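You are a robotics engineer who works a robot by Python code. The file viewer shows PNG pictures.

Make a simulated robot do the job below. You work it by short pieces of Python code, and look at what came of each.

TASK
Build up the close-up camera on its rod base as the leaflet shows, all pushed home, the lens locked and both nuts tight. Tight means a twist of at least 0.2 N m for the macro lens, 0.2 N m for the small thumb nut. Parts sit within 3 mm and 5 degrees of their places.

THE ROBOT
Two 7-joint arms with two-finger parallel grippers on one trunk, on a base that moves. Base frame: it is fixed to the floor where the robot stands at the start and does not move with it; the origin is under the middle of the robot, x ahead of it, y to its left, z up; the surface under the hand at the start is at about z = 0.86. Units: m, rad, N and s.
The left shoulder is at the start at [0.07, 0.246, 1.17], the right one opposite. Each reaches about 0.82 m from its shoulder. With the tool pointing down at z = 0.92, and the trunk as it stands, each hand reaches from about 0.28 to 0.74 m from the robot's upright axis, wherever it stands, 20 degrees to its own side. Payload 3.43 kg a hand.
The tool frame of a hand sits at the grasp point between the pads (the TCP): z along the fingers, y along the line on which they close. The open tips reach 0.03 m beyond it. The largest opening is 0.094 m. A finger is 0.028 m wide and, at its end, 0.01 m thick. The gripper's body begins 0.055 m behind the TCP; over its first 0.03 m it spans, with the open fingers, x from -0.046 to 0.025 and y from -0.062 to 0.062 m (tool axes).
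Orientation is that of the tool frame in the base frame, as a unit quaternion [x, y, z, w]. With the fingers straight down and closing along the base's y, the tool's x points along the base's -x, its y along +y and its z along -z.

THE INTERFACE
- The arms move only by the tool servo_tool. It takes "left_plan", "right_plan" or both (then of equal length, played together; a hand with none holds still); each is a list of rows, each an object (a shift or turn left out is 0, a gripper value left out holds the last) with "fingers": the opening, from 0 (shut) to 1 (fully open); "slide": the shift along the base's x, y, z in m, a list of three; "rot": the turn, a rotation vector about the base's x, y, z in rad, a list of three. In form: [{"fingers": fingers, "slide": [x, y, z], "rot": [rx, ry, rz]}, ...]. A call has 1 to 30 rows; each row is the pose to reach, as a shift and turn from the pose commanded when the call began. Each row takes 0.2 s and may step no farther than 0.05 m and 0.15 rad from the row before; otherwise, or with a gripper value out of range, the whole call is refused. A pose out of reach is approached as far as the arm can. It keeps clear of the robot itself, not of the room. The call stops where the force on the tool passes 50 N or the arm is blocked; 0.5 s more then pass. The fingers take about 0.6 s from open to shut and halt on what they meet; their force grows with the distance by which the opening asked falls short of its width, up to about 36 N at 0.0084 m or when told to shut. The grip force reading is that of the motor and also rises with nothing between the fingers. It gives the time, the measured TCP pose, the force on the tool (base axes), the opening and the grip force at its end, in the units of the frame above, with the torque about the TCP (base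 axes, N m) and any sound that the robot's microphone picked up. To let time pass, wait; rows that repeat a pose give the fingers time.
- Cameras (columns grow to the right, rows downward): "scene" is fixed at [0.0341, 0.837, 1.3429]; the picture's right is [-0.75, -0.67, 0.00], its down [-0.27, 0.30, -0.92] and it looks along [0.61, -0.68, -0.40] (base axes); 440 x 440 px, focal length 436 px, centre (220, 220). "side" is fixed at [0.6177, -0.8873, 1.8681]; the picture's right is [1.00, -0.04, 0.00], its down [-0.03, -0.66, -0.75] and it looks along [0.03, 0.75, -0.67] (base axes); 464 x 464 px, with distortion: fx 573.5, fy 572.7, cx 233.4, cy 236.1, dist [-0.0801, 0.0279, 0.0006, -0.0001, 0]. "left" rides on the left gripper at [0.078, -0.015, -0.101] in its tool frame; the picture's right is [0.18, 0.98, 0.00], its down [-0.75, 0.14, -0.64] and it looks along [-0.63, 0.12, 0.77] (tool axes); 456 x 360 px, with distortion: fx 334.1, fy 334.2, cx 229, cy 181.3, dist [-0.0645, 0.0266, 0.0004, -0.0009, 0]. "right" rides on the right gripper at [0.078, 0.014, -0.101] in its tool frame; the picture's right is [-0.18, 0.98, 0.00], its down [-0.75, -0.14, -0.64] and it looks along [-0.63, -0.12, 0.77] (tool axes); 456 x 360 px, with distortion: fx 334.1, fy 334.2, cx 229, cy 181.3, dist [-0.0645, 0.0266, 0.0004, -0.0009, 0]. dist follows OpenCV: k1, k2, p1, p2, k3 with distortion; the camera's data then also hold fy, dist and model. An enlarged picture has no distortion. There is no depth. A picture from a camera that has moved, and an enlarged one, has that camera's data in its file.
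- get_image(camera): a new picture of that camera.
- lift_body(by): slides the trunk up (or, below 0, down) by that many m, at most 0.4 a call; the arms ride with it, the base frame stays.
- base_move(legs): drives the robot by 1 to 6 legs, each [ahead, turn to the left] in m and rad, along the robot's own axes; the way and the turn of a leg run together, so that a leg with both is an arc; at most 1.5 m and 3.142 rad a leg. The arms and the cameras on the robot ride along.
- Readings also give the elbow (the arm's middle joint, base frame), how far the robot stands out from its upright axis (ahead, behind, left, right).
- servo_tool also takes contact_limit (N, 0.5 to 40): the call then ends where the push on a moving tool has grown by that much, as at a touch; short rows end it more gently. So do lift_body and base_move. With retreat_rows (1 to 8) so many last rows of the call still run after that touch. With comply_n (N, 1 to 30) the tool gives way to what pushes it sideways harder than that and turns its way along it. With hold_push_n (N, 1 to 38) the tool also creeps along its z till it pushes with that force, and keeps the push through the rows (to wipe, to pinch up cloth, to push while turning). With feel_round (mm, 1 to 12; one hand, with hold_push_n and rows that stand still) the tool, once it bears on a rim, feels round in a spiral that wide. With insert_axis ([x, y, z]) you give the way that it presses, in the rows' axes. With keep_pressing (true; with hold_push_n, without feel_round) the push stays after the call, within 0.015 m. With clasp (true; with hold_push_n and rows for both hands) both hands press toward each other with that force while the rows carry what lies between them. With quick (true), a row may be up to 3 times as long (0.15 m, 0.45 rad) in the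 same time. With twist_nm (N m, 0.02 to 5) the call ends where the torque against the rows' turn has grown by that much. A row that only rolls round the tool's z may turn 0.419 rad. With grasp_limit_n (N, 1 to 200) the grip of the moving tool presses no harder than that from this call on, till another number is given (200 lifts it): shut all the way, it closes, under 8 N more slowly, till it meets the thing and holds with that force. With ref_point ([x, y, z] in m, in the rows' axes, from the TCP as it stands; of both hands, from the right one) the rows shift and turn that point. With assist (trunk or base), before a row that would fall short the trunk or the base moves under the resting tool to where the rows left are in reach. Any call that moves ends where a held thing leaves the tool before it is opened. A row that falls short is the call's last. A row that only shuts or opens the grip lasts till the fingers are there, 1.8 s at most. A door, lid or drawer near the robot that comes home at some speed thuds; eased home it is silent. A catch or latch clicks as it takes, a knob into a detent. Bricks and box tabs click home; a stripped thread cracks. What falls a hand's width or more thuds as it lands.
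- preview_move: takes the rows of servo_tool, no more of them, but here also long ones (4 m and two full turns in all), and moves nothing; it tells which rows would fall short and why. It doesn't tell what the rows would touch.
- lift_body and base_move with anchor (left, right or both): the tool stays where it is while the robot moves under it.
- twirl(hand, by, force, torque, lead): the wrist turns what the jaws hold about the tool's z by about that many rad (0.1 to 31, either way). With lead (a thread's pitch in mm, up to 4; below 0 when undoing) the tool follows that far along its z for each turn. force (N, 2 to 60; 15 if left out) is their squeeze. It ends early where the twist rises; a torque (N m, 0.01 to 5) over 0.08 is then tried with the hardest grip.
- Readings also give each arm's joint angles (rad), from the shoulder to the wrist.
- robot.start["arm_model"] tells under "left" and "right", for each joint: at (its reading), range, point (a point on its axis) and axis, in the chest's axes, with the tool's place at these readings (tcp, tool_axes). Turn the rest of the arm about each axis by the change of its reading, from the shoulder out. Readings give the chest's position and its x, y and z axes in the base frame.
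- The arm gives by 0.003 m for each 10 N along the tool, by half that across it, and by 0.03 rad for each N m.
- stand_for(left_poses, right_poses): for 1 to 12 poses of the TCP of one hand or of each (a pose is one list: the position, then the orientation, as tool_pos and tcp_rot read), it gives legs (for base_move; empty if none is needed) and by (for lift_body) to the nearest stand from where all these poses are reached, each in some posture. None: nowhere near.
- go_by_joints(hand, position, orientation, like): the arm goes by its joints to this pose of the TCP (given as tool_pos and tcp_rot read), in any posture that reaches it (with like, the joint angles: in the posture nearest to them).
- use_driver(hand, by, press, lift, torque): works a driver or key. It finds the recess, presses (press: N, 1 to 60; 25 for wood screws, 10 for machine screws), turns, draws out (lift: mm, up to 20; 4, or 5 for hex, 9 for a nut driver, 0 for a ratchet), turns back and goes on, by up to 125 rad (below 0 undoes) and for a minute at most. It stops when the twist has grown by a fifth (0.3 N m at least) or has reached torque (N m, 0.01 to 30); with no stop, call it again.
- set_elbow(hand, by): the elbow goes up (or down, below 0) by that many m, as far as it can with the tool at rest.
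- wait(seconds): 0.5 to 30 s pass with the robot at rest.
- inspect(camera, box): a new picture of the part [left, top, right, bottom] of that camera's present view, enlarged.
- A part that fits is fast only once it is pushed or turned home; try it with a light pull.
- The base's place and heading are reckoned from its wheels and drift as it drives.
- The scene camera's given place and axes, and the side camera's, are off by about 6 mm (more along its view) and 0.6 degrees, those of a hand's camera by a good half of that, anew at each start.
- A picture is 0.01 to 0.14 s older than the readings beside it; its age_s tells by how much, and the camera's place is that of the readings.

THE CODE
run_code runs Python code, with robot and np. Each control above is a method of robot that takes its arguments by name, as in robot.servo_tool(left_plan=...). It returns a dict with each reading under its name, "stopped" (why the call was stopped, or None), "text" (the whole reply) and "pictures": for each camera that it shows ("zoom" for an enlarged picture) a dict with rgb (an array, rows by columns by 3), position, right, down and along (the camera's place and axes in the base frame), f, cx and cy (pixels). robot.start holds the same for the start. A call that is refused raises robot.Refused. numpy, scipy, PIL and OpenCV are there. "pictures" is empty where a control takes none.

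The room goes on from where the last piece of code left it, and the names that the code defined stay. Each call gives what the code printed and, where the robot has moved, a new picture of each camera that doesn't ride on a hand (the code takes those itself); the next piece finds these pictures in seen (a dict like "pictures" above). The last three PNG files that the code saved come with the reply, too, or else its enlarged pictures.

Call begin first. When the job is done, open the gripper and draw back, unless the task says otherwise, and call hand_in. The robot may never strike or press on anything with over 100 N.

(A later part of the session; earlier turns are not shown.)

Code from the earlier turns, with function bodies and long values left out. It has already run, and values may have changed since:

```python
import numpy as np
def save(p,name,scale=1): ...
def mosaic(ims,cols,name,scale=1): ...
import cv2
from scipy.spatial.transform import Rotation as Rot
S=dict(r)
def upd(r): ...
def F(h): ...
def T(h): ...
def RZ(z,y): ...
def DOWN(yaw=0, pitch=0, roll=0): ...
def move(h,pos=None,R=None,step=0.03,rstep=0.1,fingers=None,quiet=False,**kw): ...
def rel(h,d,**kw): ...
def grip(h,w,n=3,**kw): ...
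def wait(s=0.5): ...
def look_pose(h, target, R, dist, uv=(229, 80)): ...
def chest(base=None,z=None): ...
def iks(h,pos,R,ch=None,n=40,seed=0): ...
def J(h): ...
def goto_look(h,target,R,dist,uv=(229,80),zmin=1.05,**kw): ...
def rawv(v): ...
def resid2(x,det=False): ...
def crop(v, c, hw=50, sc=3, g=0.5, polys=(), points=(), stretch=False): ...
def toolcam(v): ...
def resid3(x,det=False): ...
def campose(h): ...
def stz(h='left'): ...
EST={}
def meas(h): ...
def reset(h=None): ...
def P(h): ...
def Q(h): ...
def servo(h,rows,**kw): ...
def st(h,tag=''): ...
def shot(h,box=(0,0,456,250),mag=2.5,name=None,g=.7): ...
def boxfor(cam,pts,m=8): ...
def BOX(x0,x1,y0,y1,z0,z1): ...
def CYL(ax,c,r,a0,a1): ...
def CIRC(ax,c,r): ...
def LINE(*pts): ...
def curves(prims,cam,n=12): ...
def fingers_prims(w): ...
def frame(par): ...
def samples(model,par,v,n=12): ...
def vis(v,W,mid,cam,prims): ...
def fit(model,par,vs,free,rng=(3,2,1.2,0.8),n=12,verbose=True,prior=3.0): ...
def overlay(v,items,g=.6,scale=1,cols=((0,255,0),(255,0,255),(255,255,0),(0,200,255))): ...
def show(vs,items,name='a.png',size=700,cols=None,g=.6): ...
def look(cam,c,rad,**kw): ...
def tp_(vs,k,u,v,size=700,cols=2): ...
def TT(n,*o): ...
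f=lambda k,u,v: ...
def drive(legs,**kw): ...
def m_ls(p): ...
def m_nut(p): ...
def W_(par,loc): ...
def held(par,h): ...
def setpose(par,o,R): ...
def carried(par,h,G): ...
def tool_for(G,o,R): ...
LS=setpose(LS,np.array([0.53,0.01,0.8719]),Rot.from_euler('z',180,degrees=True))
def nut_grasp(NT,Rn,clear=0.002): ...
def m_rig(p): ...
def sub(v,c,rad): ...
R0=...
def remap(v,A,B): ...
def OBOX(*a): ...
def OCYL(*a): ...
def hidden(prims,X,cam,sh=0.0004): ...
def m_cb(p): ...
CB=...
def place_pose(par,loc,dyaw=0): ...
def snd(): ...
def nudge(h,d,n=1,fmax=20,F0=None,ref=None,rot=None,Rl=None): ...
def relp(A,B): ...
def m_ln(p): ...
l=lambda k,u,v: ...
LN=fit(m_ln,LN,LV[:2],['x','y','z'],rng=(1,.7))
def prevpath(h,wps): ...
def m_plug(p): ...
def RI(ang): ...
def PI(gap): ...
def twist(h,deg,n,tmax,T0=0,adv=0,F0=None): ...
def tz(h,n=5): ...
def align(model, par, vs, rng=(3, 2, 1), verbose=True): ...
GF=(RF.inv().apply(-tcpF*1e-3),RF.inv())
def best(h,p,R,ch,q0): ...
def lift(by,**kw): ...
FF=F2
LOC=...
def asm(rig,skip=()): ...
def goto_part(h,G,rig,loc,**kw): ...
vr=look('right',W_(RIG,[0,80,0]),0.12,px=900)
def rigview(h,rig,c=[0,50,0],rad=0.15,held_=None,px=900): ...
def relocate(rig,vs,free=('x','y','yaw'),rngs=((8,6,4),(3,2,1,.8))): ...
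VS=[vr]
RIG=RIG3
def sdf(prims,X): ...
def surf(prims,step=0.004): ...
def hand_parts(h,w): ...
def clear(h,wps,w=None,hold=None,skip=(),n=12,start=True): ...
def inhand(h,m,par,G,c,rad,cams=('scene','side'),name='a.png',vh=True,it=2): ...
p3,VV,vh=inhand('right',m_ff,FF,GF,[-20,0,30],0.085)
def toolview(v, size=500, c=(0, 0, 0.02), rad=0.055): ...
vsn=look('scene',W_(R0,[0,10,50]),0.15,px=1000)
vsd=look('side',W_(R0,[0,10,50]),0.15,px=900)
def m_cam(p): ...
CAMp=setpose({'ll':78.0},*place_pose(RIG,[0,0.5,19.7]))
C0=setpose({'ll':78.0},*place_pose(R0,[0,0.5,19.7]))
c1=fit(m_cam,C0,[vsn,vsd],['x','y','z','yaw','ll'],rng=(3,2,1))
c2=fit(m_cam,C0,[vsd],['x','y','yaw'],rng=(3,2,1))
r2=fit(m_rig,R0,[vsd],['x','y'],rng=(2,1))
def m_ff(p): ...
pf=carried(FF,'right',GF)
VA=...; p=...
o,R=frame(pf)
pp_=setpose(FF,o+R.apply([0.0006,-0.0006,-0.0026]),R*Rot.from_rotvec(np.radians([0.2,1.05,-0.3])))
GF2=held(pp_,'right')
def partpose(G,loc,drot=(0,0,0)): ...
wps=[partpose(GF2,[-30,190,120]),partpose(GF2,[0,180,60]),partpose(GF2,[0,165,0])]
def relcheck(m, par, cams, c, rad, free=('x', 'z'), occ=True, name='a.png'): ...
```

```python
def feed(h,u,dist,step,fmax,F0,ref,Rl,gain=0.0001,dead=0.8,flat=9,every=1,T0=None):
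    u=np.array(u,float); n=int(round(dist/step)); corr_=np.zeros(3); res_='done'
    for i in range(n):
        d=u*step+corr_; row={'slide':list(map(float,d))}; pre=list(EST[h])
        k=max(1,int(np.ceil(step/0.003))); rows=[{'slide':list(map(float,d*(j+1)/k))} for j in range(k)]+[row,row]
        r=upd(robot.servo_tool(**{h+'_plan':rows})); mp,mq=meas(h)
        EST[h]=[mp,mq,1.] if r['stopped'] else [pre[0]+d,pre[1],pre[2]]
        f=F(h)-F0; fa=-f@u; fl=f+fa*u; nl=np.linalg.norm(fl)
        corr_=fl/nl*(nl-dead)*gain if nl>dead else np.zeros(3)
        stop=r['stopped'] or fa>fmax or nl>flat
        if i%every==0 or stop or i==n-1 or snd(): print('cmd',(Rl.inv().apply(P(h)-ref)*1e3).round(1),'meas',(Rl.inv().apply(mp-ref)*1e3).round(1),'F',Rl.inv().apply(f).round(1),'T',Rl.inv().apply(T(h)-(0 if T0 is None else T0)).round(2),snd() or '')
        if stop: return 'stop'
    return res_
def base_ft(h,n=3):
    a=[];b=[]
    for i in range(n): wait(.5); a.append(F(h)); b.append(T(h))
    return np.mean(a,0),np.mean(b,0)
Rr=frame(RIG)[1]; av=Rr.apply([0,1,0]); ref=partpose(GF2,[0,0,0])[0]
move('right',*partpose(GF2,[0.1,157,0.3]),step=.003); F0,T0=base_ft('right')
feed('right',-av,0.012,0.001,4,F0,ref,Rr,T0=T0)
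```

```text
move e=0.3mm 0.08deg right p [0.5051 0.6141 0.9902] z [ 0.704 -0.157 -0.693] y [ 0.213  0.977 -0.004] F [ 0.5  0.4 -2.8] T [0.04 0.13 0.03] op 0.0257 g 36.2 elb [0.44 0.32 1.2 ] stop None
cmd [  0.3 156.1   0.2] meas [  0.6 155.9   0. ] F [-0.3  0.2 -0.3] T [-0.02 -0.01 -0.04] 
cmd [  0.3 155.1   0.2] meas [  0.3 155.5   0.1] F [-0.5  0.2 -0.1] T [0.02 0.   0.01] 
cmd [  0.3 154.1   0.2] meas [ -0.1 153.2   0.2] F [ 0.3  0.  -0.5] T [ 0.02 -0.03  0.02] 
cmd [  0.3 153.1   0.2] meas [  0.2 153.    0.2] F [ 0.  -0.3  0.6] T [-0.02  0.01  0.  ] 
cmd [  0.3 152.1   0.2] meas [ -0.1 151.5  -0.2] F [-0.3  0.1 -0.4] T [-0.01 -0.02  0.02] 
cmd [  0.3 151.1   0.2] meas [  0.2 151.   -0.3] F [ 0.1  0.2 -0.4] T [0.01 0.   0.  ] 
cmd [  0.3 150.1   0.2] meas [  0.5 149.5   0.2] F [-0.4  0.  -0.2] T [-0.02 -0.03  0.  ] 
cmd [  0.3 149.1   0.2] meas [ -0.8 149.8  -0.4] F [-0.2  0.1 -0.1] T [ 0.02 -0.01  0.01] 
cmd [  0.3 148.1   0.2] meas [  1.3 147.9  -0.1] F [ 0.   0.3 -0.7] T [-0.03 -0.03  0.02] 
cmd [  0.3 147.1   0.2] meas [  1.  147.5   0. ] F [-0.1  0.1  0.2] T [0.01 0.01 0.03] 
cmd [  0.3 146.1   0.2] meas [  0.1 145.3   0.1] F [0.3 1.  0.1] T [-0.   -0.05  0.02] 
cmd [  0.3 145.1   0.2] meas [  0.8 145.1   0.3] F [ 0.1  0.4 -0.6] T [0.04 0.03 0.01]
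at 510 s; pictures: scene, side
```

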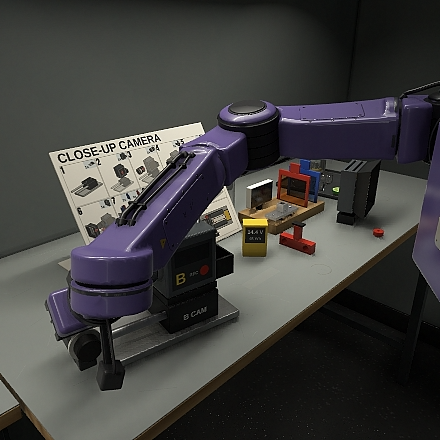

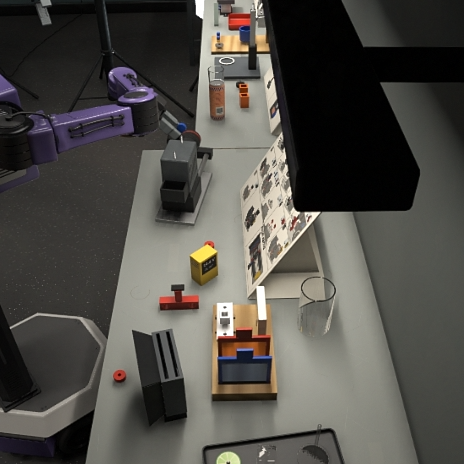

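```python
r_=feed('right',-av,0.024,0.002,4,F0,ref,Rr,T0=T0,every=2)
if r_=='done': r_=feed('right',-av,0.096,0.004,4,F0,ref,Rr,T0=T0,every=2)
st('right')
```

```text
cmd [  0.3 143.1   0.2] meas [  0.7 143.1   0.1] F [-0.2 -0.2  0. ] T [-0.01 -0.02 -0.02] 
cmd [  0.3 139.1   0.2] meas [  0.1 139.7  -0.1] F [-0.5  0.5 -0. ] T [-0.01 -0.03  0.  ] 
cmd [  0.3 135.1   0.2] meas [  0.3 134.7  -0.5] F [-0.1  0.2 -0.3] T [-0.01  0.01 -0.01] 
cmd [  0.3 131.1   0.2] meas [  0.6 130.7  -0.6] F [-0.   0.3  0.2] T [ 0.03 -0.04  0.07] 
cmd [  0.3 127.1   0.2] meas [  0.9 126.1   0.1] F [0.1 0.1 0.1] T [-0.03 -0.03  0.05] 
cmd [  0.3 123.1   0.2] meas [  0.8 122.7   0.5] F [ 0.1  0.4 -0.3] T [-0.02  0.02  0.02] 
cmd [  0.3 121.1   0.2] meas [  0.5 120.5  -0.9] F [-0.   0.4  0.2] T [ 0.01 -0.01  0.01] 
cmd [  0.3 117.1   0.2] meas [  0.9 117.7   0.7] F [-0.1 -0.2  0.3] T [-0.   -0.    0.01] 
cmd [  0.3 109.1   0.2] meas [ -0.1 107.9   0.3] F [-0.1  0.4 -0.4] T [-0.   -0.    0.02] 
cmd [  0.3 101.1   0.2] meas [ -0.1 101.2  -0.5] F [-0.1  0.2 -0.1] T [0.01 0.01 0.  ] 
cmd [ 0.3 93.1  0.2] meas [ 0.8 92.9  0.2] F [-0.5  0.1 -0.1] T [-0.02 -0.02  0.04] 
cmd [ 0.3 85.1  0.2] meas [ 1.  84.6  0.5] F [ 0.3  0.  -0. ] T [-0.01 -0.01  0.05] 
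cmd [ 0.3 77.1  0.2] meas [ 1.7 76.6 -0.7] F [-0.2  0.4 -0.8] T [-0.05  0.02  0.02] 
cmd [ 0.3 69.1  0.2] meas [ 0.6 69.7  0.8] F [-0.3  0.2 -1.1] T [-0.04 -0.04  0.03] 
cmd [ 0.3 61.1  0.2] meas [ 0.1 60.7 -0.8] F [-0.3  0.   0.3] T [ 0.03 -0.01  0.  ] 
cmd [ 0.3 53.1  0.2] meas [ 0.3 52.9 -0.3] F [0.1 0.6 0. ] T [-0.03 -0.01  0.03] 
cmd [ 0.3 45.1  0.2] meas [ 0.7 44.1  0.1] F [0.3 0.2 0.5] T [-0.02 -0.07  0.03] 
cmd [ 0.3 37.1  0.2] meas [ 0.7 36.9 -0.5] F [ 1.2  0.4 -0.5] T [ 0.05 -0.09  0.05] 
cmd [ 0.4 29.1  0.2] meas [-0.1 29.1  0.3] F [ 1.3  0.5 -0.1] T [ 0.02 -0.12  0.04] 
cmd [ 0.4 25.1  0.2] meas [ 0.8 25.4  0.2] F [0.4 0.3 0. ] T [ 0.02  0.   -0.02] 
 right p [0.4763 0.4853 0.9901] z [ 0.704 -0.157 -0.693] y [ 0.213  0.977 -0.004] F [ 0.48 -0.07 -2.36] T [ 0.04  0.09 -0.03] op 0.0257 g 35.4 elb [0.49 0.23 1.22] stop None
at 540 s; pictures: scene, side
```

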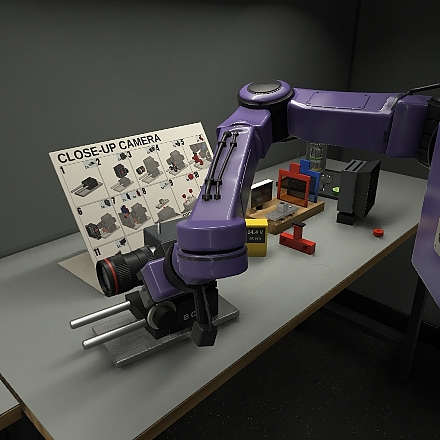

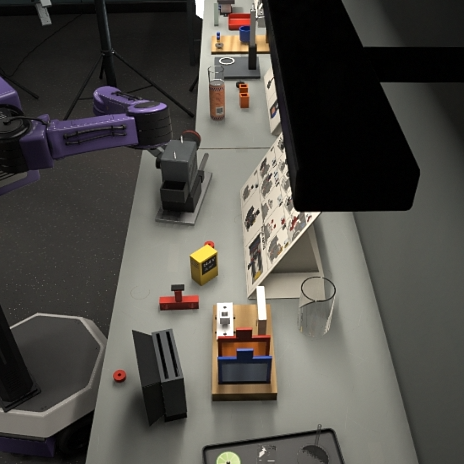

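```python
r_=feed('right',-av,0.018,0.001,8,F0,ref,Rr,T0=T0)
v=look('right',W_(RIG,[-45,5,20]),0.07,name='a.png',g=.45)
```

```text
cmd [ 0.4 24.1  0.2] meas [-0.  24.6  0.2] F [ 0.4  0.3 -0.5] T [ 0.05 -0.05  0.1 ] 
cmd [ 0.4 23.1  0.2] meas [ 1.4 22.7  0.8] F [0.6 0.5 0.1] T [ 0.03 -0.05  0.03] 
cmd [ 0.4 22.1  0.2] meas [-0.  21.3 -0.7] F [ 0.5  0.3 -0.3] T [ 0.02 -0.04  0.  ] 
cmd [ 0.4 21.1  0.2] meas [ 1.1 19.9 -0.7] F [ 1.4  0.2 -0.5] T [-0.   -0.04  0.02] 
cmd [ 0.5 20.1  0.1] meas [ 0.9 19.3 -1. ] F [ 1.   0.5 -0.4] T [ 0.07 -0.11  0.01] 
cmd [ 0.5 19.1  0.1] meas [ 0.4 18.7 -0.4] F [0.1 0.6 0.8] T [ 0.01 -0.07  0.  ] 
cmd [ 0.5 18.1  0.1] meas [-0.4 17.6  0.2] F [0.7 0.5 0.1] T [-0.01 -0.09  0.05] 
cmd [ 0.5 17.1  0.1] meas [ 1.2 16.8 -0.5] F [0.1 0.9 1.3] T [ 0.03 -0.12  0.07] 
cmd [ 0.5 16.1  0.2] meas [ 0.8 16.2  0.5] F [-0.3  0.2  0.4] T [ 0.02 -0.06  0.02] 
cmd [ 0.5 15.1  0.2] meas [-0.1 15.2 -0.8] F [1.  0.8 0.1] T [ 0.01 -0.08  0.01] 
cmd [ 0.5 14.1  0.2] meas [ 0.8 13.4 -0.5] F [ 0.8  0.4 -0.5] T [-0.   -0.04  0.04] 
cmd [ 0.6 13.1  0.2] meas [ 1.1 12.7  0.1] F [ 0.2  0.9 -0.5] T [ 0.07 -0.04  0.05] 
cmd [ 0.6 12.1  0.2] meas [ 0.8 12.4 -0.2] F [0.7 1.  1.1] T [ 0.1  -0.11  0.08] 
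cmd [ 0.6 11.1  0.2] meas [ 0.3 11.3  0.2] F [ 0.1  3.3 -0.5] T [ 0.25 -0.05  0.1 ] 
cmd [ 0.6 10.1  0.2] meas [ 0.2 11.2 -0. ] F [-0.3  4.   1.8] T [ 0.3  -0.08  0.16] 
cmd [0.6 9.1 0.3] meas [ 0.5 10.7 -0.1] F [-0.3  6.3 -0.8] T [0.4  0.02 0.13] 
cmd [0.6 8.1 0.3] meas [ 0.5 10.4  0.5] F [ 0.4  7.9 -1. ] T [ 0.5  -0.02  0.12] 
cmd [0.6 7.1 0.3] meas [ 0.6 10.3  0.6] F [ 0.1  7.5 -0.7] T [ 0.53 -0.05  0.16]
at 553 s; pictures: scene, side, a.png
```

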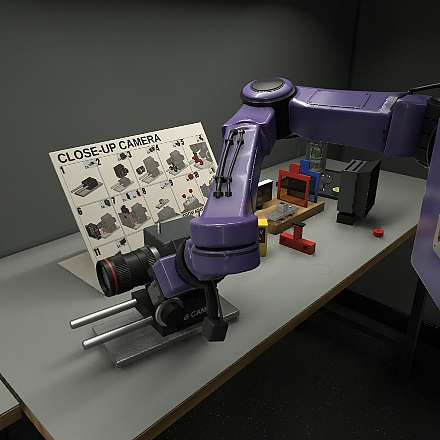

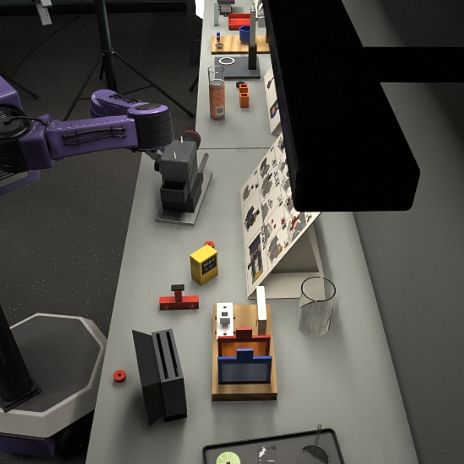

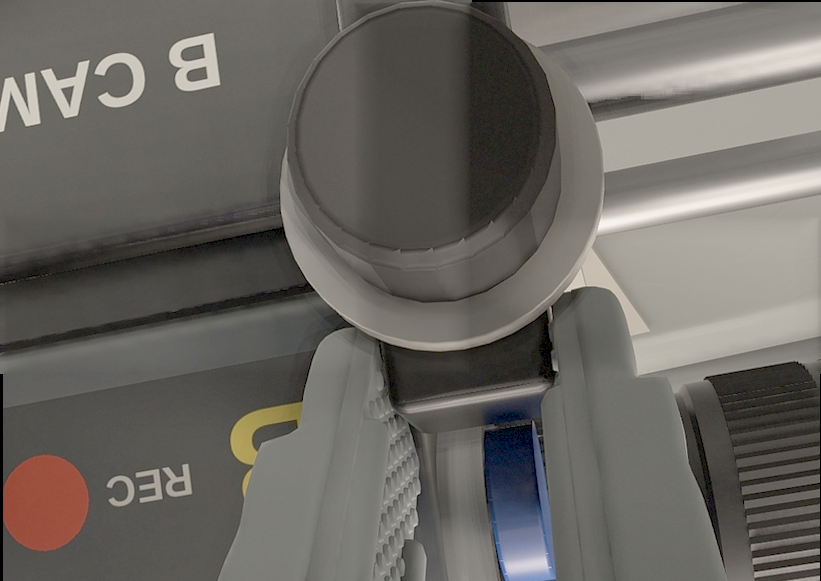

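```python
nudge('right',av*0.0045,1,F0=F0,ref=ref,Rl=Rr)
grip('right',0.036,3)
zt=Q('right').apply([0,0,1]); rel('right',-zt*0.05,step=.01); 
LOC['ff']=(m_ff,FF,np.array([0,13.0,0]),Rot.identity())
Rv=DOWN(-60,5); c=W_(RIG,[-10,20,30]); pv=look_pose('right',c,Rv,0.34,(229,80)); print(pv)
wps=[(P('right')+[-0.02,0,0.1],Q('right')),(pv,Rv)]
if clear('right',wps,w=0.094)>0.015:
    move('right',*wps[0],fingers=1); move('right',*wps[1]); wait()
    v=rigview('right',RIG,[-10,20,40],0.12,px=1100)
    def checkpart(key,vs,free=('x','y','z','yaw'),rig=None,rng=(3,2,1)):
        for t in vs: t['occ']=asm(RIG)
        r1=fit(m_rig,RIG,vs,['x','y','z'],rng=(3,2,1),prior=1.,verbose=False); print('rig off',relp(RIG,r1)[0])
        m,p,tt,rr=LOC[key]; p0=setpose(p,W_(r1,tt),frame(r1)[1]*rr)
        for t in vs: t['occ']=asm(r1,skip=(key,))+[(m_rig,r1)]
        p1=fit(m,p0,vs,list(free),rng=rng,prior=1.5); print(key,'in rig',relp(r1,p1)); return r1,p1
    r1,p1=checkpart('ff',[v],('x','y','yaw')); show([v],[(m_ff,p1)],'a.png',1000,1,g=.45)
```

```text
cmd [ 0.6 11.6  0.3] meas [ 1.2 10.8  0.5] F [0.5 3.1 0.2] T [0.18 0.03 0.08] op 0.0257 []
grip right p [0.4734 0.4721 0.9902] z [ 0.704 -0.157 -0.693] y [ 0.213  0.977 -0.004] F [ 0.4   0.39 -0.34] T [-0.03  0.01  0.03] op 0.0365 g 0.1 elb [0.49 0.22 1.22] stop None
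move e=0.4mm 0.00deg right p [0.4386 0.4798 1.0248] z [ 0.703 -0.156 -0.693] y [ 0.213  0.977 -0.004] F [0.3 1.4 0. ] T [0.01 0.01 0.01] op 0.0365 g 0.0 elb [0.48 0.24 1.25] stop None
[0.5118 0.533  1.146 ]
clear: [('fing/cb', 40.6), ('fing/ff', 47.2), ('fing/ln', 49.5), ('fing/rig', 84.8), ('palm/cb', 94.8), ('palm/ff', 112.8)]
move e=0.4mm 0.04deg right p [0.4186 0.4802 1.1248] z [ 0.703 -0.156 -0.694] y [ 0.213  0.977 -0.004] F [ 0.5 -0.2  0. ] T [0.01 0.03 0.03] op 0.0939 g 0.0 elb [0.46 0.23 1.33] stop None
move e=0.6mm 0.18deg right p [0.512  0.5327 1.1455] z [ 0.042 -0.078 -0.996] y [ 0.867  0.499 -0.003] F [-0.1 -0.1 -0.4] T [-0.04 -0.01 -0.01] op 0.0939 g 0.1 elb [0.49 0.22 1.25] stop None
rig off [0.49 0.15 0.05]
{'x': 544.68, 'y': 456.78, 'yaw': -12.83} [(191, 0.16)]
ff in rig (array([-1.65, 12.65,  0.  ]), array([ 0.  ,  0.  , -0.17]))
at 563 s; pictures: scene, side, a.png
```

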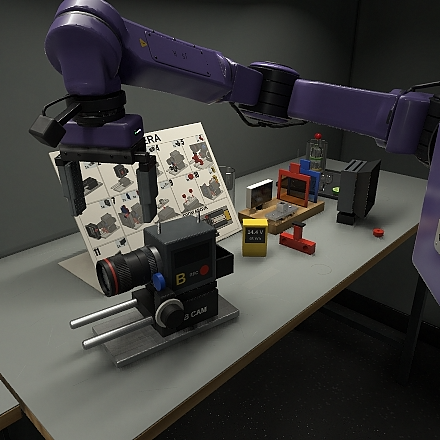

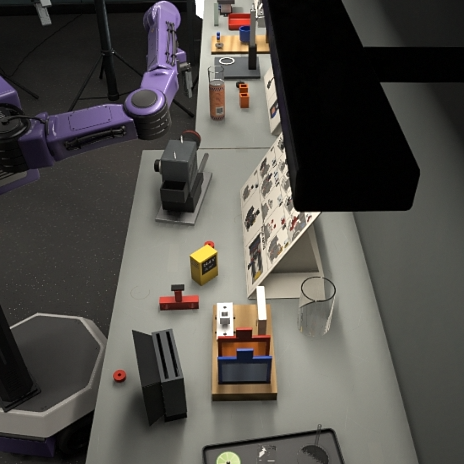

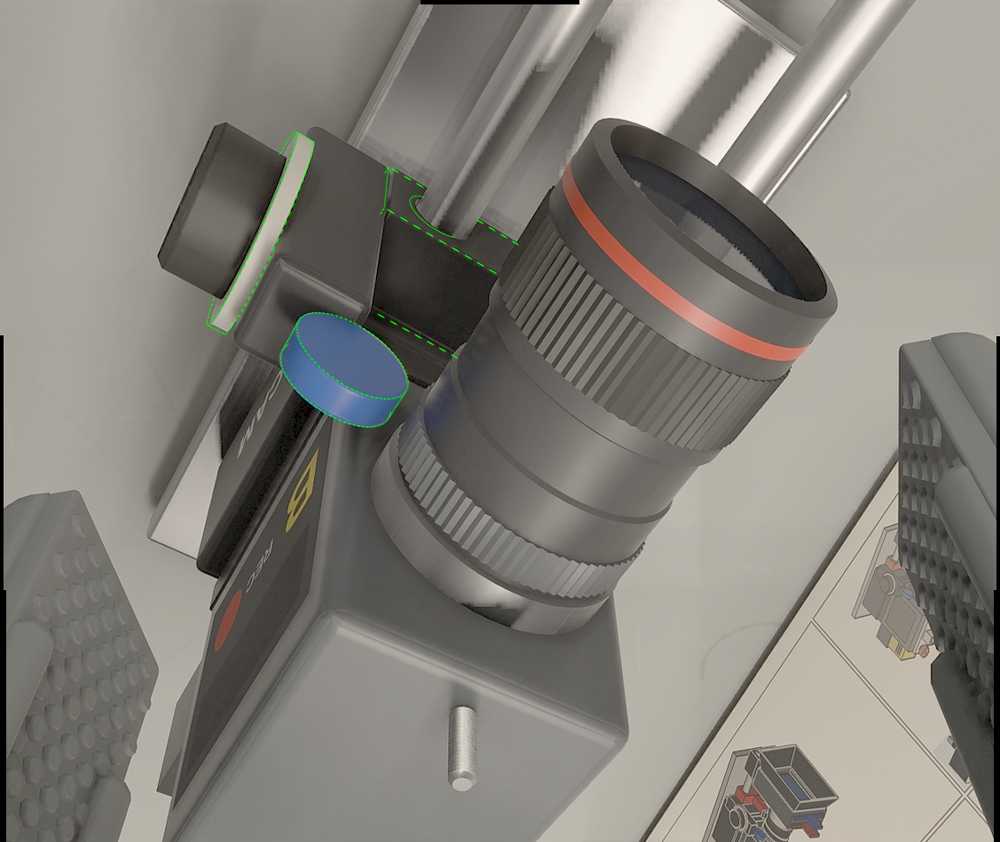

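```python
def camcheck(name='a.png'):
    Rv=DOWN(RIG['yaw']-90,0); pv=W_(RIG,[14,45,215])
    assert clear('right',[(pv,Rv)])>0.012
    move('right',pv,Rv,quiet=True); wait(); v=rigview('right',RIG,[0,30,60],0.12,px=1100)
    v['occ']=asm(RIG); r1=fit(m_rig,RIG,[v],['x','y','yaw'],rng=(3,2,1),prior=1.); 
    v['occ']=[]; c0=setpose({'ll':78.7},*place_pose(r1,[-0.5,0.5,19.9])); c1=fit(m_cam,c0,[v],['x','y','yaw'],rng=(3,2,1))
    print('body in rig',relp(r1,c1),'lens front',(frame(r1)[1].inv().apply(W_(c1,[0,88,64.4])-frame(r1)[0])*1e3).round(2))
    v['occ']=asm(r1); im=overlay(v,[(m_rig,r1)],.45); v['occ']=[]; save(overlay(dict(v,rgb=im),[(m_cam,c1)],1,0.7,cols=((255,0,255),)*4),name); return r1,c1
r1,c1=camcheck()
```

```text
clear: [('fing/cb', 59.1), ('fing/ln', 75.5), ('fing/ff', 93.5), ('palm/cb', 118.4), ('palm/ln', 155.8), ('fing/rig', 169.2)]
{'x': 544.09, 'y': 446.07, 'yaw': -12.33} [(38, 0.14)]
{'x': 542.9, 'y': 445.75, 'yaw': -11.2} [(327, 0.14)]
body in rig (array([-1.09, -0.57, 19.9 ]), array([0.  , 0.  , 1.13])) lens front [-2.82 87.42 84.3 ]
at 566 s; pictures: scene, side, a.png
```

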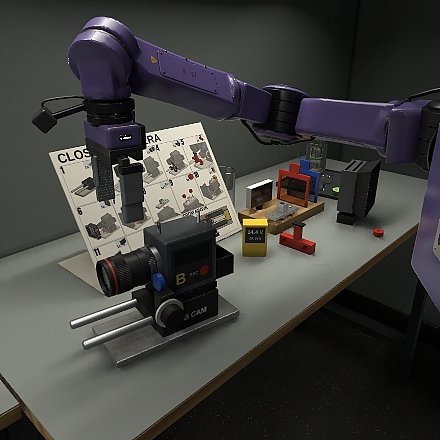

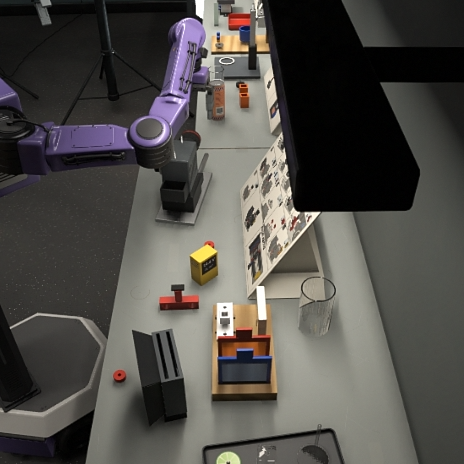

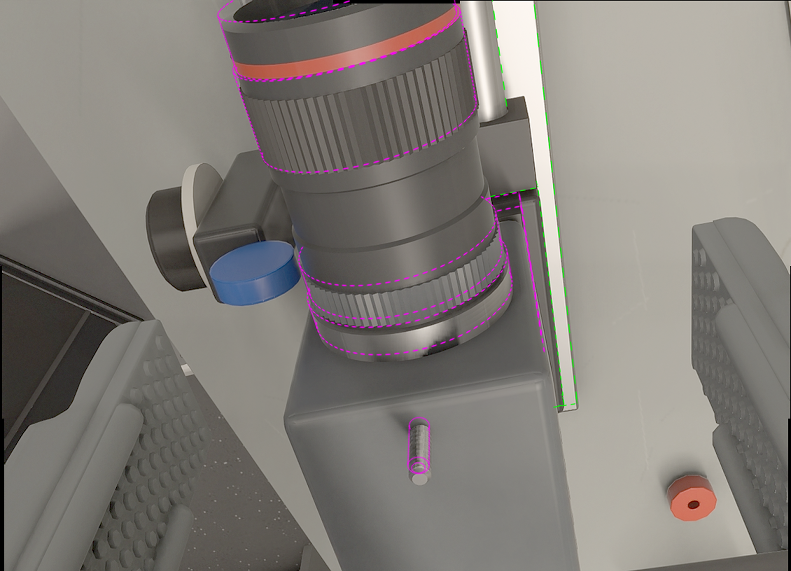

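```python
Rv=DOWN(RIG['yaw']-90,0); sv_=Rr.apply([1,0,0]); w2=S['right_opening']/2
wps=[(W_(RIG,[5,68,200]),Rv),(W_(RIG,[5,68,103]),Rv)]
assert clear('right',wps)>0.005
move('right',*wps[0],quiet=True); move('right',*wps[1],step=.012,contact_limit=4)
move('right',W_(RIG,[12,68,103]),Rv,step=.002); F0,T0=base_ft('right')
ref=W_(RIG,[w2*1e3-29.7,68,103])
for i in range(6): nudge('right',sv_*0.001,1,F0=F0,ref=ref,Rl=Rr)
rel('right',-sv_*0.012,step=.004); rel('right',[0,0,0.1],step=.02)
r1,c1=camcheck()
```

```text
clear: [('fing/ln', 9.4), ('fing/ff', 30.2), ('palm/cb', 31.3), ('palm/ln', 43.8), ('fing/cb', 44.8), ('fing/rig', 66.7)]
move e=0.5mm 0.05deg right p [0.5627 0.5096 1.0123] z [-0.  0. -1.] y [ 0.976 -0.218 -0.   ] F [-0.7  0.4  0.7] T [ 0.01 -0.03  0.04] op 0.0939 g 0.1 elb [0.48 0.19 1.14] stop None
move e=0.2mm 0.05deg right p [0.5698 0.5078 1.0126] z [-0.     0.001 -1.   ] y [ 0.976 -0.219 -0.   ] F [ 0.7 -0.6 -0.3] T [-0.03 -0.03 -0.01] op 0.0939 g 0.1 elb [0.48 0.18 1.15] stop None
cmd [-4.1  0.1 -0. ] meas [-3.8  0.1 -0.4] F [0.1 0.  0.2] T [-0.   -0.04 -0.01] op 0.0939 []
cmd [-3.1  0.1 -0. ] meas [-1.8  0.6  0.6] F [-0.1  0.5  0. ] T [-0.01 -0.01  0.05] op 0.0939 []
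cmd [-2.1  0.1 -0. ] meas [-1.6  0.1 -0.5] F [0.1 0.2 0.2] T [-0.01  0.01  0.  ] op 0.0939 []
cmd [-1.1  0.1 -0. ] meas [-0.9  0.2  1.1] F [-1.4  0.5 -0.9] T [0.01 0.04 0.03] op 0.0939 []
cmd [-0.1  0.1 -0. ] meas [-0.1  0.5  1.2] F [-1.5  0.2  0.3] T [0.02 0.02 0.03] op 0.0939 []
cmd [ 0.9  0.1 -0. ] meas [ 1.  -0.   1.4] F [-1.5  0.3 -0.1] T [0.03 0.06 0.04] op 0.0939 []
move e=0.2mm 0.00deg right p [0.564  0.509  1.0128] z [ 0.     0.001 -1.   ] y [ 0.976 -0.218 -0.   ] F [-0.7 -0.3 -1. ] T [ 0.01 -0.01  0.01] op 0.0939 g 0.1 elb [0.49 0.19 1.15] stop None
move e=0.4mm 0.00deg right p [0.564  0.5094 1.1129] z [-0.     0.001 -1.   ] y [ 0.976 -0.218 -0.001] F [ 0.1 -0.6  0.2] T [-0.04  0.02  0.01] op 0.0939 g 0.1 elb [0.49 0.2  1.2 ] stop None
clear: [('fing/cb', 59.1), ('fing/ln', 67.1), ('fing/ff', 87.6), ('palm/cb', 110.7), ('palm/ln', 144.0), ('fing/rig', 163.9)]
{'x': 543.77, 'y': 443.64, 'yaw': -12.02} [(39, 0.19)]
{'x': 543.56, 'y': 443.46, 'yaw': -11.94} [(331, 0.14)]
body in rig (array([-0.16, -0.21, 19.9 ]), array([0.  , 0.  , 0.08])) lens front [-0.29 87.79 84.3 ]
at 583 s; pictures: scene, side, a.png
```

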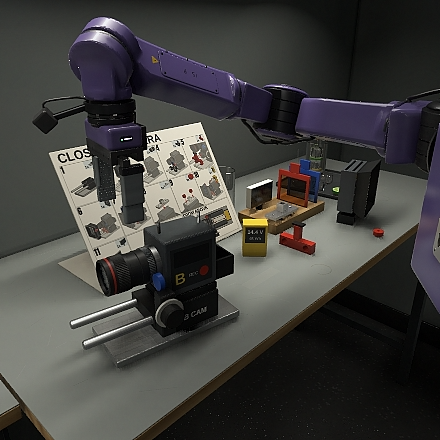

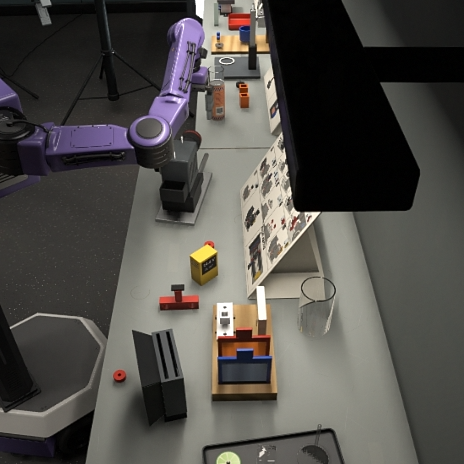

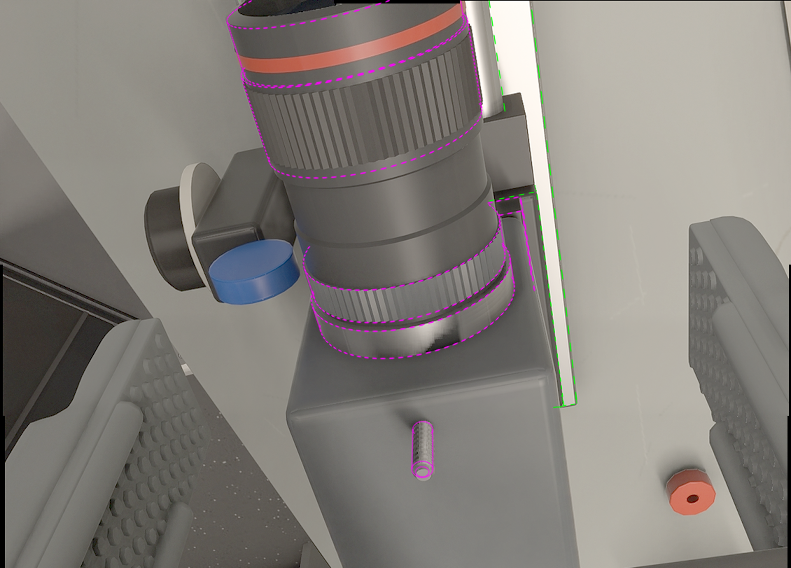

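```python
LOC['cb']=(m_cb,CB,np.array([-0.1,0.3,19.9]),Rot.identity())
LOC['ln']=(m_ln,LN,np.array([-0.3,88.4,84.5]),Rot.from_euler('x',90,degrees=True))
LOC['ff']=(m_ff,FF,np.array([-0.5,13.0,0]),Rot.identity())
LS.update(hb=12.5,ht=12.5,c0=49.5,c1=53)
obsl=[(k,m(p),t*1e-3,r) for k,(m,p,t,r) in LOC.items()]+[('rig',m_rig(RIG),np.zeros(3),Rot.identity())]
HP=hand_parts('right',0.002); allp=np.concatenate(list(HP.values()))
tipc=np.array([[sx*.014,sy*.009,.03] for sx in(-1,1) for sy in(-1,1)])
out=[]
for phi in (15,25,35,45,60):
  for al in (10,15,20,25,30,35):
    d=np.array([np.cos(np.radians(al))*np.cos(np.radians(phi)),-np.cos(np.radians(al))*np.sin(np.radians(phi)),-np.sin(np.radians(al))])
    for rho in (0,-30,-60,-90,-120,30,60,90,180):
        R=RZ(d,np.cross([0,0,1],d))*Rot.from_rotvec([0,0,np.radians(rho)])
        cs=R.apply(tipc); k=cs[:,1].argmin()
        for zc in (4,9,14):
          for xc in (0,8):
            p=np.array([xc*1e-3,0.046,zc*1e-3])-cs[k]; X=p+R.apply(allp[::3]); c=X[:,2].min()+0.05
            for nm,pr,t,r in obsl: c=min(c,sdf(pr,r.inv().apply(X-t)).min())
            if c>0.002: out.append((round(c*1e3,1),phi,al,rho,zc,xc))
out.sort(reverse=True); print(len(out)); print(out[:60])
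```

```text
67
[(np.float64(6.3), 45, 20, -30, 9, 0), (np.float64(5.8), 35, 25, -30, 9, 0), (np.float64(5.7), 35, 25, 60, 14, 0), (np.float64(5.7), 35, 25, -120, 14, 0), (np.float64(5.7), 25, 20, -30, 14, 0), (np.float64(5.5), 45, 25, -30, 4, 0), (np.float64(5.5), 45, 20, 60, 14, 0), (np.float64(5.5), 45, 20, -120, 14, 0), (np.float64(5.4), 45, 25, -120, 9, 0), (np.float64(5.3), 25, 25, -30, 9, 0), (np.float64(5.1), 45, 25, 60, 9, 0), (np.float64(5.1), 35, 20, -120, 14, 8), (np.float64(5.0), 25, 20, -30, 9, 8), (np.float64(5.0), 15, 30, -30, 9, 0), (np.float64(4.9), 35, 20, -30, 9, 0), (np.float64(4.7), 35, 20, -30, 14, 0), (np.float64(4.7), 15, 20, -30, 14, 0), (np.float64(4.5), 35, 20, -30, 9, 8), (np.float64(4.4), 25, 30, 60, 14, 0), (np.float64(4.4), 25, 30, -120, 14, 0), (np.float64(4.4), 25, 25, 60, 14, 8), (np.float64(4.4), 25, 25, -120, 14, 8), (np.float64(4.2), 35, 25, -30, 4, 0), (np.float64(4.0), 35, 30, 60, 9, 0), (np.float64(4.0), 25, 30, -30, 9, 0), (np.float64(3.9), 15, 25, -30, 14, 0), (np.float64(3.9), 15, 20, -30, 14, 8), (np.float64(3.8), 25, 30, -30, 4, 0), (np.float64(3.6), 35, 25, -120, 9, 8), (np.float64(3.4), 45, 25, -30, 9, 0), (np.float64(3.3), 45, 30, 60, 4, 0), (np.float64(3.3), 35, 20, 60, 14, 8), (np.float64(3.2), 35, 30, -120, 9, 0), (np.float64(3.2), 25, 25, -30, 9, 8), (np.float64(3.1), 45, 25, 60, 14, 0), (np.float64(3.1), 45, 25, -120, 14, 0), (np.float64(3.0), 25, 25, -30, 14, 0), (np.float64(2.9), 60, 35, -30, 14, 8), (np.float64(2.9), 45, 20, -30, 14, 0), (np.float64(2.9), 15, 35, -60, 14, 0), (np.float64(2.9), 15, 25, 60, 14, 8), (np.float64(2.9), 15, 25, -120, 14, 8), (np.float64(2.7), 45, 30, -120, 4, 0), (np.float64(2.7), 25, 20, -30, 14, 8), (np.float64(2.7), 15, 35, 60, 14, 0), (np.float64(2.7), 15, 35, -120, 14, 0), (np.float64(2.7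), 15, 25, -30, 9, 0), (np.float64(2.6), 45, 30, 60, 9, 0), (np.float64(2.6), 45, 30, -120, 9, 0), (np.float64(2.6), 45, 20, -30, 9, 8), (np.float64(2.6), 45, 20, -30, 4, 0), (np.float64(2.5), 15, 30, -60, 14, 8), (np.float64(2.4), 60, 35, 180, 14, 8), (np.float64(2.3), 45, 20, -120, 14, 8), (np.float64(2.3), 25, 25, -60, 14, 8), (np.float64(2.3), 15, 30, 60, 14, 8), (np.float64(2.3), 15, 30, -120, 14, 8), (np.float64(2.2), 45, 25, -60, 14, 0), (np.float64(2.1), 60, 35, -120, 14, 0), (np.float64(2.1), 60, 30, 90, 14, 0)]
at 583 s; pictures: none, as the robot has not moved
```

```python
def pushpose(phi,al,rho,y,zc,xc=0):
    d=np.array([np.cos(np.radians(al))*np.cos(np.radians(phi)),-np.cos(np.radians(al))*np.sin(np.radians(phi)),-np.sin(np.radians(al))])
    R=RZ(d,np.cross([0,0,1],d))*Rot.from_rotvec([0,0,np.radians(rho)]); cs=R.apply(tipc); k=cs[:,1].argmin()
    return W_(RIG,np.array([xc,y,zc])-cs[k]*1e3),frame(RIG)[1]*R
print(J('right'),S['chest position'])
for cand in [(35,25,-30,9),(25,25,-30,9),(25,20,-30,14),(15,30,-30,9),(35,25,-120,14),(35,25,60,14)]:
    for y in (138,46):
        p,R=pushpose(*cand[:3],y,cand[3]); print(cand,y,best('right',p,R,chest(),[1.6,0.1,1.3,1.4,0.3,2.1,-1.5]))
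move('right',W_(RIG,[-20,-100,260]),DOWN(-50,0))
LSc=[0.537,0.012,0.89]
goto_look('right',LSc,DOWN(-80,10),0.33,uv=(229,90),zmin=1.07); st('right'); LV=[look('right',LSc,0.07)]
LS2=dict(LS,x=537,y=14,z=872.5,yaw=0,rx=0,ry=0)
LS2=fit(m_ls,LS2,LV,['x','y','yaw'],rng=(10,8,6,4,2,1),prior=10); show(LV,[(m_ls,LS2)],'a.png',600,1)
```

```text
[ 1.524  0.71   1.929  1.525  0.576  2.436 -0.845] [-0.0013, 0.324, 1.2096]
(35, 25, -30, 9) 138 (False, 0.03, array([ 1.29, -0.37, -0.16,  0.08,  1.42,  2.21, -2.38]), array([0.34, 0.4 , 1.11]))
(35, 25, -30, 9) 46 (True, 0.37, array([ 1.63, -0.04,  0.81,  1.11,  0.45,  2.41, -2.02]), array([0.41, 0.37, 1.21]))
(25, 25, -30, 9) 138 (True, 0.09, array([ 1.43, -0.31,  0.81,  0.53,  0.42,  2.19, -2.24]), array([0.35, 0.41, 1.15]))
(25, 25, -30, 9) 46 (True, 0.43, array([ 1.67,  0.03,  0.83,  1.3 ,  0.38,  2.33, -1.96]), array([0.43, 0.35, 1.22]))
(25, 20, -30, 14) 138 (False, 0.03, array([ 1.35, -0.37,  0.8 ,  0.38,  0.29,  2.24, -2.33]), array([0.33, 0.42, 1.13]))
(25, 20, -30, 14) 46 (True, 0.37, array([ 1.67, -0.04,  0.76,  1.26,  0.37,  2.38, -1.99]), array([0.42, 0.36, 1.22]))
(15, 30, -30, 9) 138 (True, 0.3, array([ 1.56, -0.11,  0.93,  0.97,  0.39,  2.1 , -2.11]), array([0.4 , 0.38, 1.19]))
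(15, 30, -30, 9) 46 (True, 0.57, array([ 1.7 ,  0.16,  0.9 ,  1.52,  0.32,  2.21, -1.92]), array([0.45, 0.32, 1.23]))
(35, 25, -120, 14) 138 (False, 0.03, array([ 1.37, -0.37, -0.2 ,  0.27,  1.47,  2.13, -2.97]), array([0.35, 0.4 , 1.13]))
(35, 25, -120, 14) 46 (False, 0.03, array([ 1.82, -0.37,  0.21,  1.08,  1.45,  1.85, -2.97]), array([0.35, 0.42, 1.25]))
(35, 25, 60, 14) 138 (False, 0.03, array([ 1.16, -0.37,  2.3 ,  0.06, -1.14,  2.22, -0.85]), array([0.33, 0.42, 1.12]))
(35, 25, 60, 14) 46 (True, 0.2, array([ 1.5 ,  0.04,  1.03,  1.08,  0.  ,  2.67, -0.71]), array([0.42, 0.35, 1.18]))
move e=0.6mm 0.09deg right p [0.5017 0.3505 1.1701] z [ 0.001  0.    -1.   ] y [0.766 0.642 0.001] F [ 0.2 -0.4  0.2] T [-0.03 -0.02  0.03] op 0.0939 g 0.0 elb [0.46 0.04 1.24] stop None
 right p [0.5331 0.1038 1.0763] z [ 0.031 -0.168 -0.985] y [0.984 0.176 0.001] F [ 0.15 -0.1  -0.03] T [ 0.    0.01 -0.03] op 0.0939 g 0.0 elb [ 0.3  -0.11  1.22] stop None
{'x': 535.37, 'y': 11.22, 'yaw': 0.43} [(361, 0.1)]
at 589 s; pictures: scene, side, a.png
```

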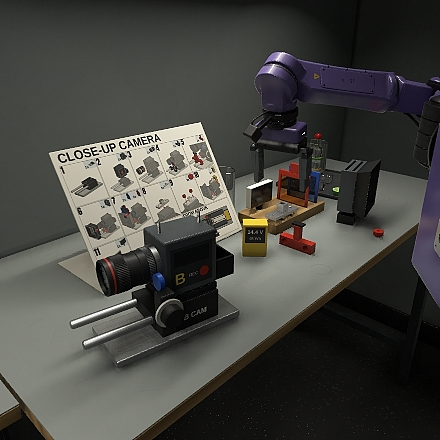

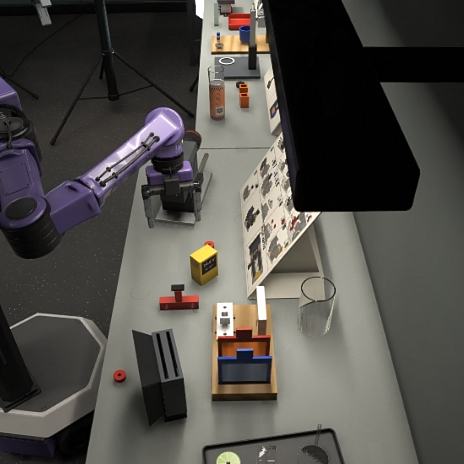

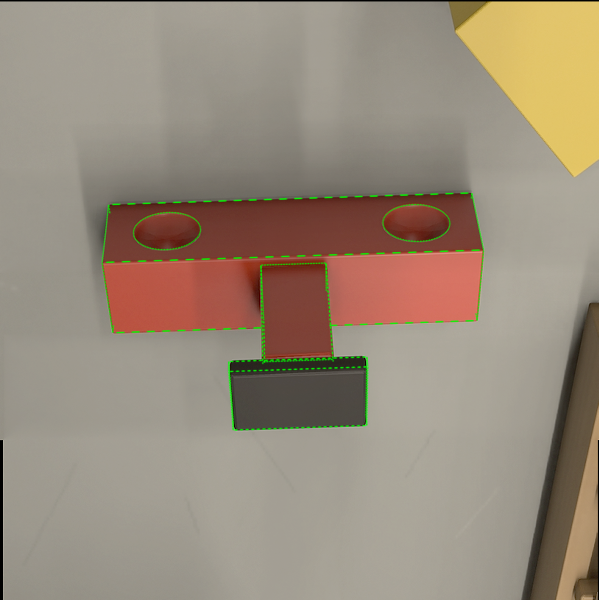

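```python
LS=LS2
def mkG(R,tip):  # tool orientation and fingertip centre, both in the part's frame
    tcp=np.array(tip,float)-30*R.apply([0,0,1]); return (R.inv().apply(-tcp*1e-3),R.inv())
GS=mkG(DOWN(0,20),[3,0,33])
clear('right',[partpose(GS,[0,165,0]),partpose(GS,[0,122,0])],w=0.024,start=False)
p,R=partpose(GS,[0,165,0]); print(best('right',p,R,chest(),[1.6,0.1,1.3,1.4,0.3,2.1,-1.5]))
p,R=tool_for(GS,*frame(LS))
move('right',p+[-0.02,0,0.11],R,fingers=0.04/0.094)
move('right',p+[-0.012,0,0.035],R,step=.02); wait()
v=look('right',W_(LS,[0,0,25]),0.06); LS=fit(m_ls,LS,[LV[0],v],['x','y','yaw'],rng=(2,1.5,1))
p,R=tool_for(GS,*frame(LS))
move('right',p,R,step=.006,contact_limit=4)
grip('right',0,4,grasp_limit_n=200)
rel('right',[0,0,0.02],step=.005); rel('right',[0,0,0.17],step=.03); wait()
pf=carried(LS,'right',GS); v=look('right',W_(pf,[0,0,20]),0.06); p3=fit(m_ls,pf,[v],['x','y','z','yaw','rx','ry'],rng=(2,1.5,1),prior=1); print(relp(pf,p3)); show([v],[(m_ls,pf)],'a.png',600,1)
```

```text
clear: [('fing/ln', 5.6), ('palm/ln', 5.8), ('fing/rig', 27.2), ('palm/ff', 38.8), ('palm/cb', 48.8), ('fing/ff', 71.7)]
(True, 0.7, array([ 1.49,  0.3 ,  1.5 ,  1.18,  0.61,  1.84, -1.95]), array([0.46, 0.29, 1.19]))
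move e=0.8mm 0.22deg right p [0.5084 0.011  1.043 ] z [ 0.342 -0.001 -0.94 ] y [-0.005  1.    -0.003] F [-1.   0.4  0.5] T [ 0.   -0.01  0.01] op 0.0403 g 0.0 elb [ 0.13 -0.11  1.26] stop None
move e=0.6mm 0.17deg right p [0.5156 0.0114 0.9685] z [ 0.344  0.002 -0.939] y [-0.006  1.    -0.   ] F [ 0.1  0.1 -0.1] T [ 0.   -0.03  0.03] op 0.0403 g 0.1 elb [ 0.16 -0.11  1.27] stop None
{'x': 535.42, 'y': 12.2, 'yaw': 0.74} [(350, 0.21), (281, 0.25)]
move e=0.5mm 0.15deg right p [0.5282 0.0116 0.9335] z [ 0.342  0.006 -0.94 ] y [-0.012  1.     0.002] F [ 0.3 -0.1 -0.3] T [ 0.01  0.03 -0.02] op 0.0403 g 0.1 elb [ 0.19 -0.12  1.25] stop None
grip right p [0.5282 0.0116 0.9335] z [ 0.342  0.006 -0.94 ] y [-0.012  1.     0.002] F [0.21 0.04 0.51] T [ 0.03 -0.03 -0.03] op 0.0155 g 36.1 elb [ 0.19 -0.12  1.26] stop None
move e=0.1mm 0.00deg right p [0.5283 0.0116 0.9535] z [ 0.342  0.008 -0.94 ] y [-0.013  1.     0.003] F [-0.3 -0.1  0.1] T [-0.02  0.01  0.01] op 0.0155 g 35.6 elb [ 0.18 -0.12  1.26] stop None
move e=38.5mm 0.00deg right p [0.5291 0.0116 1.085 ] z [ 0.341  0.008 -0.94 ] y [-0.01   1.     0.005] F [ 0.4 -0.4 -0.9] T [0.03 0.01 0.01] op 0.0155 g 35.9 elb [ 0.15 -0.1   1.32] stop None
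   >> right hand out of reach, approached as far as the arm can: row 6 (row 6: joint 2, 7 at its end (1 is at the shoulder); short by 0.011 m and 0.0 rad)
{'x': 536.63, 'y': 11.26, 'z': 1024.28, 'yaw': -0.72, 'rx': -1.2, 'ry': 0.84} [(128, 0.1)]
(array([ 0.36, -0.65,  0.49]), array([-1.46,  0.77, -1.3 ]))
at 603 s; pictures: scene, side, a.png
```

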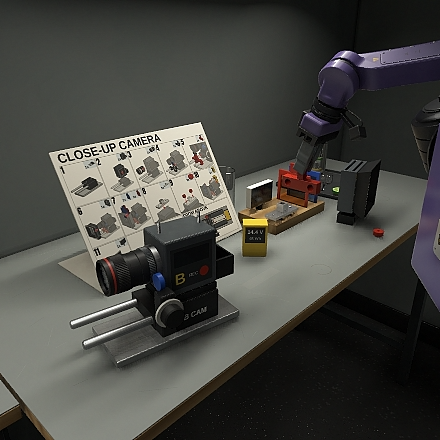

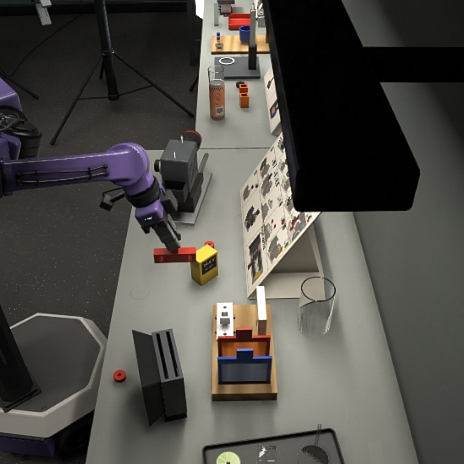

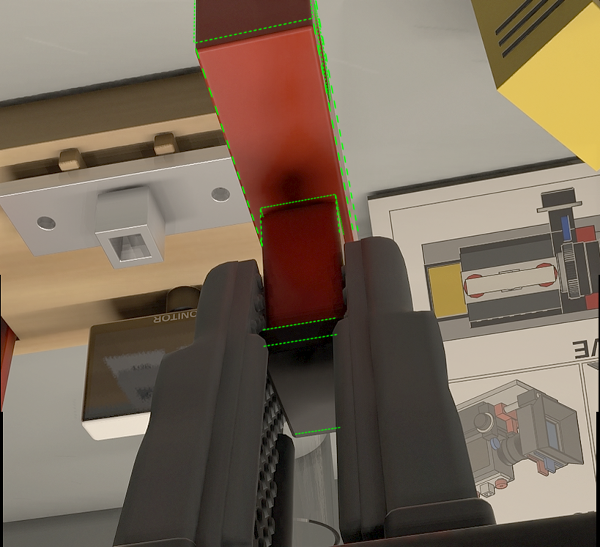

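```python
wps=[(np.array([0.54,0.15,1.12]),DOWN(-15,20)),(np.array([0.54,0.25,1.19]),DOWN(-15,20)),(np.array([0.52,0.5,1.19]),DOWN(-12,20)),(np.array([0.50,0.62,1.13]),DOWN(10,20))]
assert clear('right',wps,hold=(m_ls,LS,GS))>0.02
for w in wps: move('right',*w,quiet=True)
wait(); st('right')
p3,VV,vh=inhand('right',m_ls,LS,GS,[0,0,15],0.07,it=3)
```

```text
clear: [('held/cb', 54.8), ('held/ln', 64.8), ('fing/cb', 95.5), ('fing/ln', 109.0), ('held/ff', 109.7), ('fing/ff', 142.2)]
 right p [0.4998 0.6202 1.1296] z [ 0.335  0.06  -0.94 ] y [-0.173  0.985  0.001] F [ 0.22 -0.06 -0.79] T [-0.01 -0.01  0.  ] op 0.0155 g 35.5 elb [0.47 0.28 1.24] stop None
view off [ 6.37 -1.1  -3.05]; view off [ 1.49 -0.8  -0.25]; 
{'x': 507.0, 'y': 621.37, 'z': 1068.45, 'yaw': 9.71, 'rx': -0.2, 'ry': 0.01} [(219, 0.09), (214, 0.07), (108, 0.15)]
view off [ 5.02 -0.44 -2.34]; view off [  1.93 -10.01   4.69]; 
{'x': 507.05, 'y': 621.32, 'z': 1068.48, 'yaw': 9.6, 'rx': -0.18, 'ry': 0.08} [(220, 0.11), (215, 0.07), (110, 0.13)]
view off [ 4.16 -0.02 -1.92]; view off [ 1.3  -0.89 -0.14]; 
{'x': 507.13, 'y': 621.27, 'z': 1068.49, 'yaw': 9.52, 'rx': -0.28, 'ry': 0.1} [(220, 0.11), (216, 0.07), (108, 0.16)]
view off [ 3.47  0.29 -1.57]; view off [ 1.22 -0.68 -0.22]; 
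rel (array([ 0.25, -0.31,  0.05]), array([-0.34,  0.02, -0.42]))
at 612 s; pictures: scene, side, a.png
```

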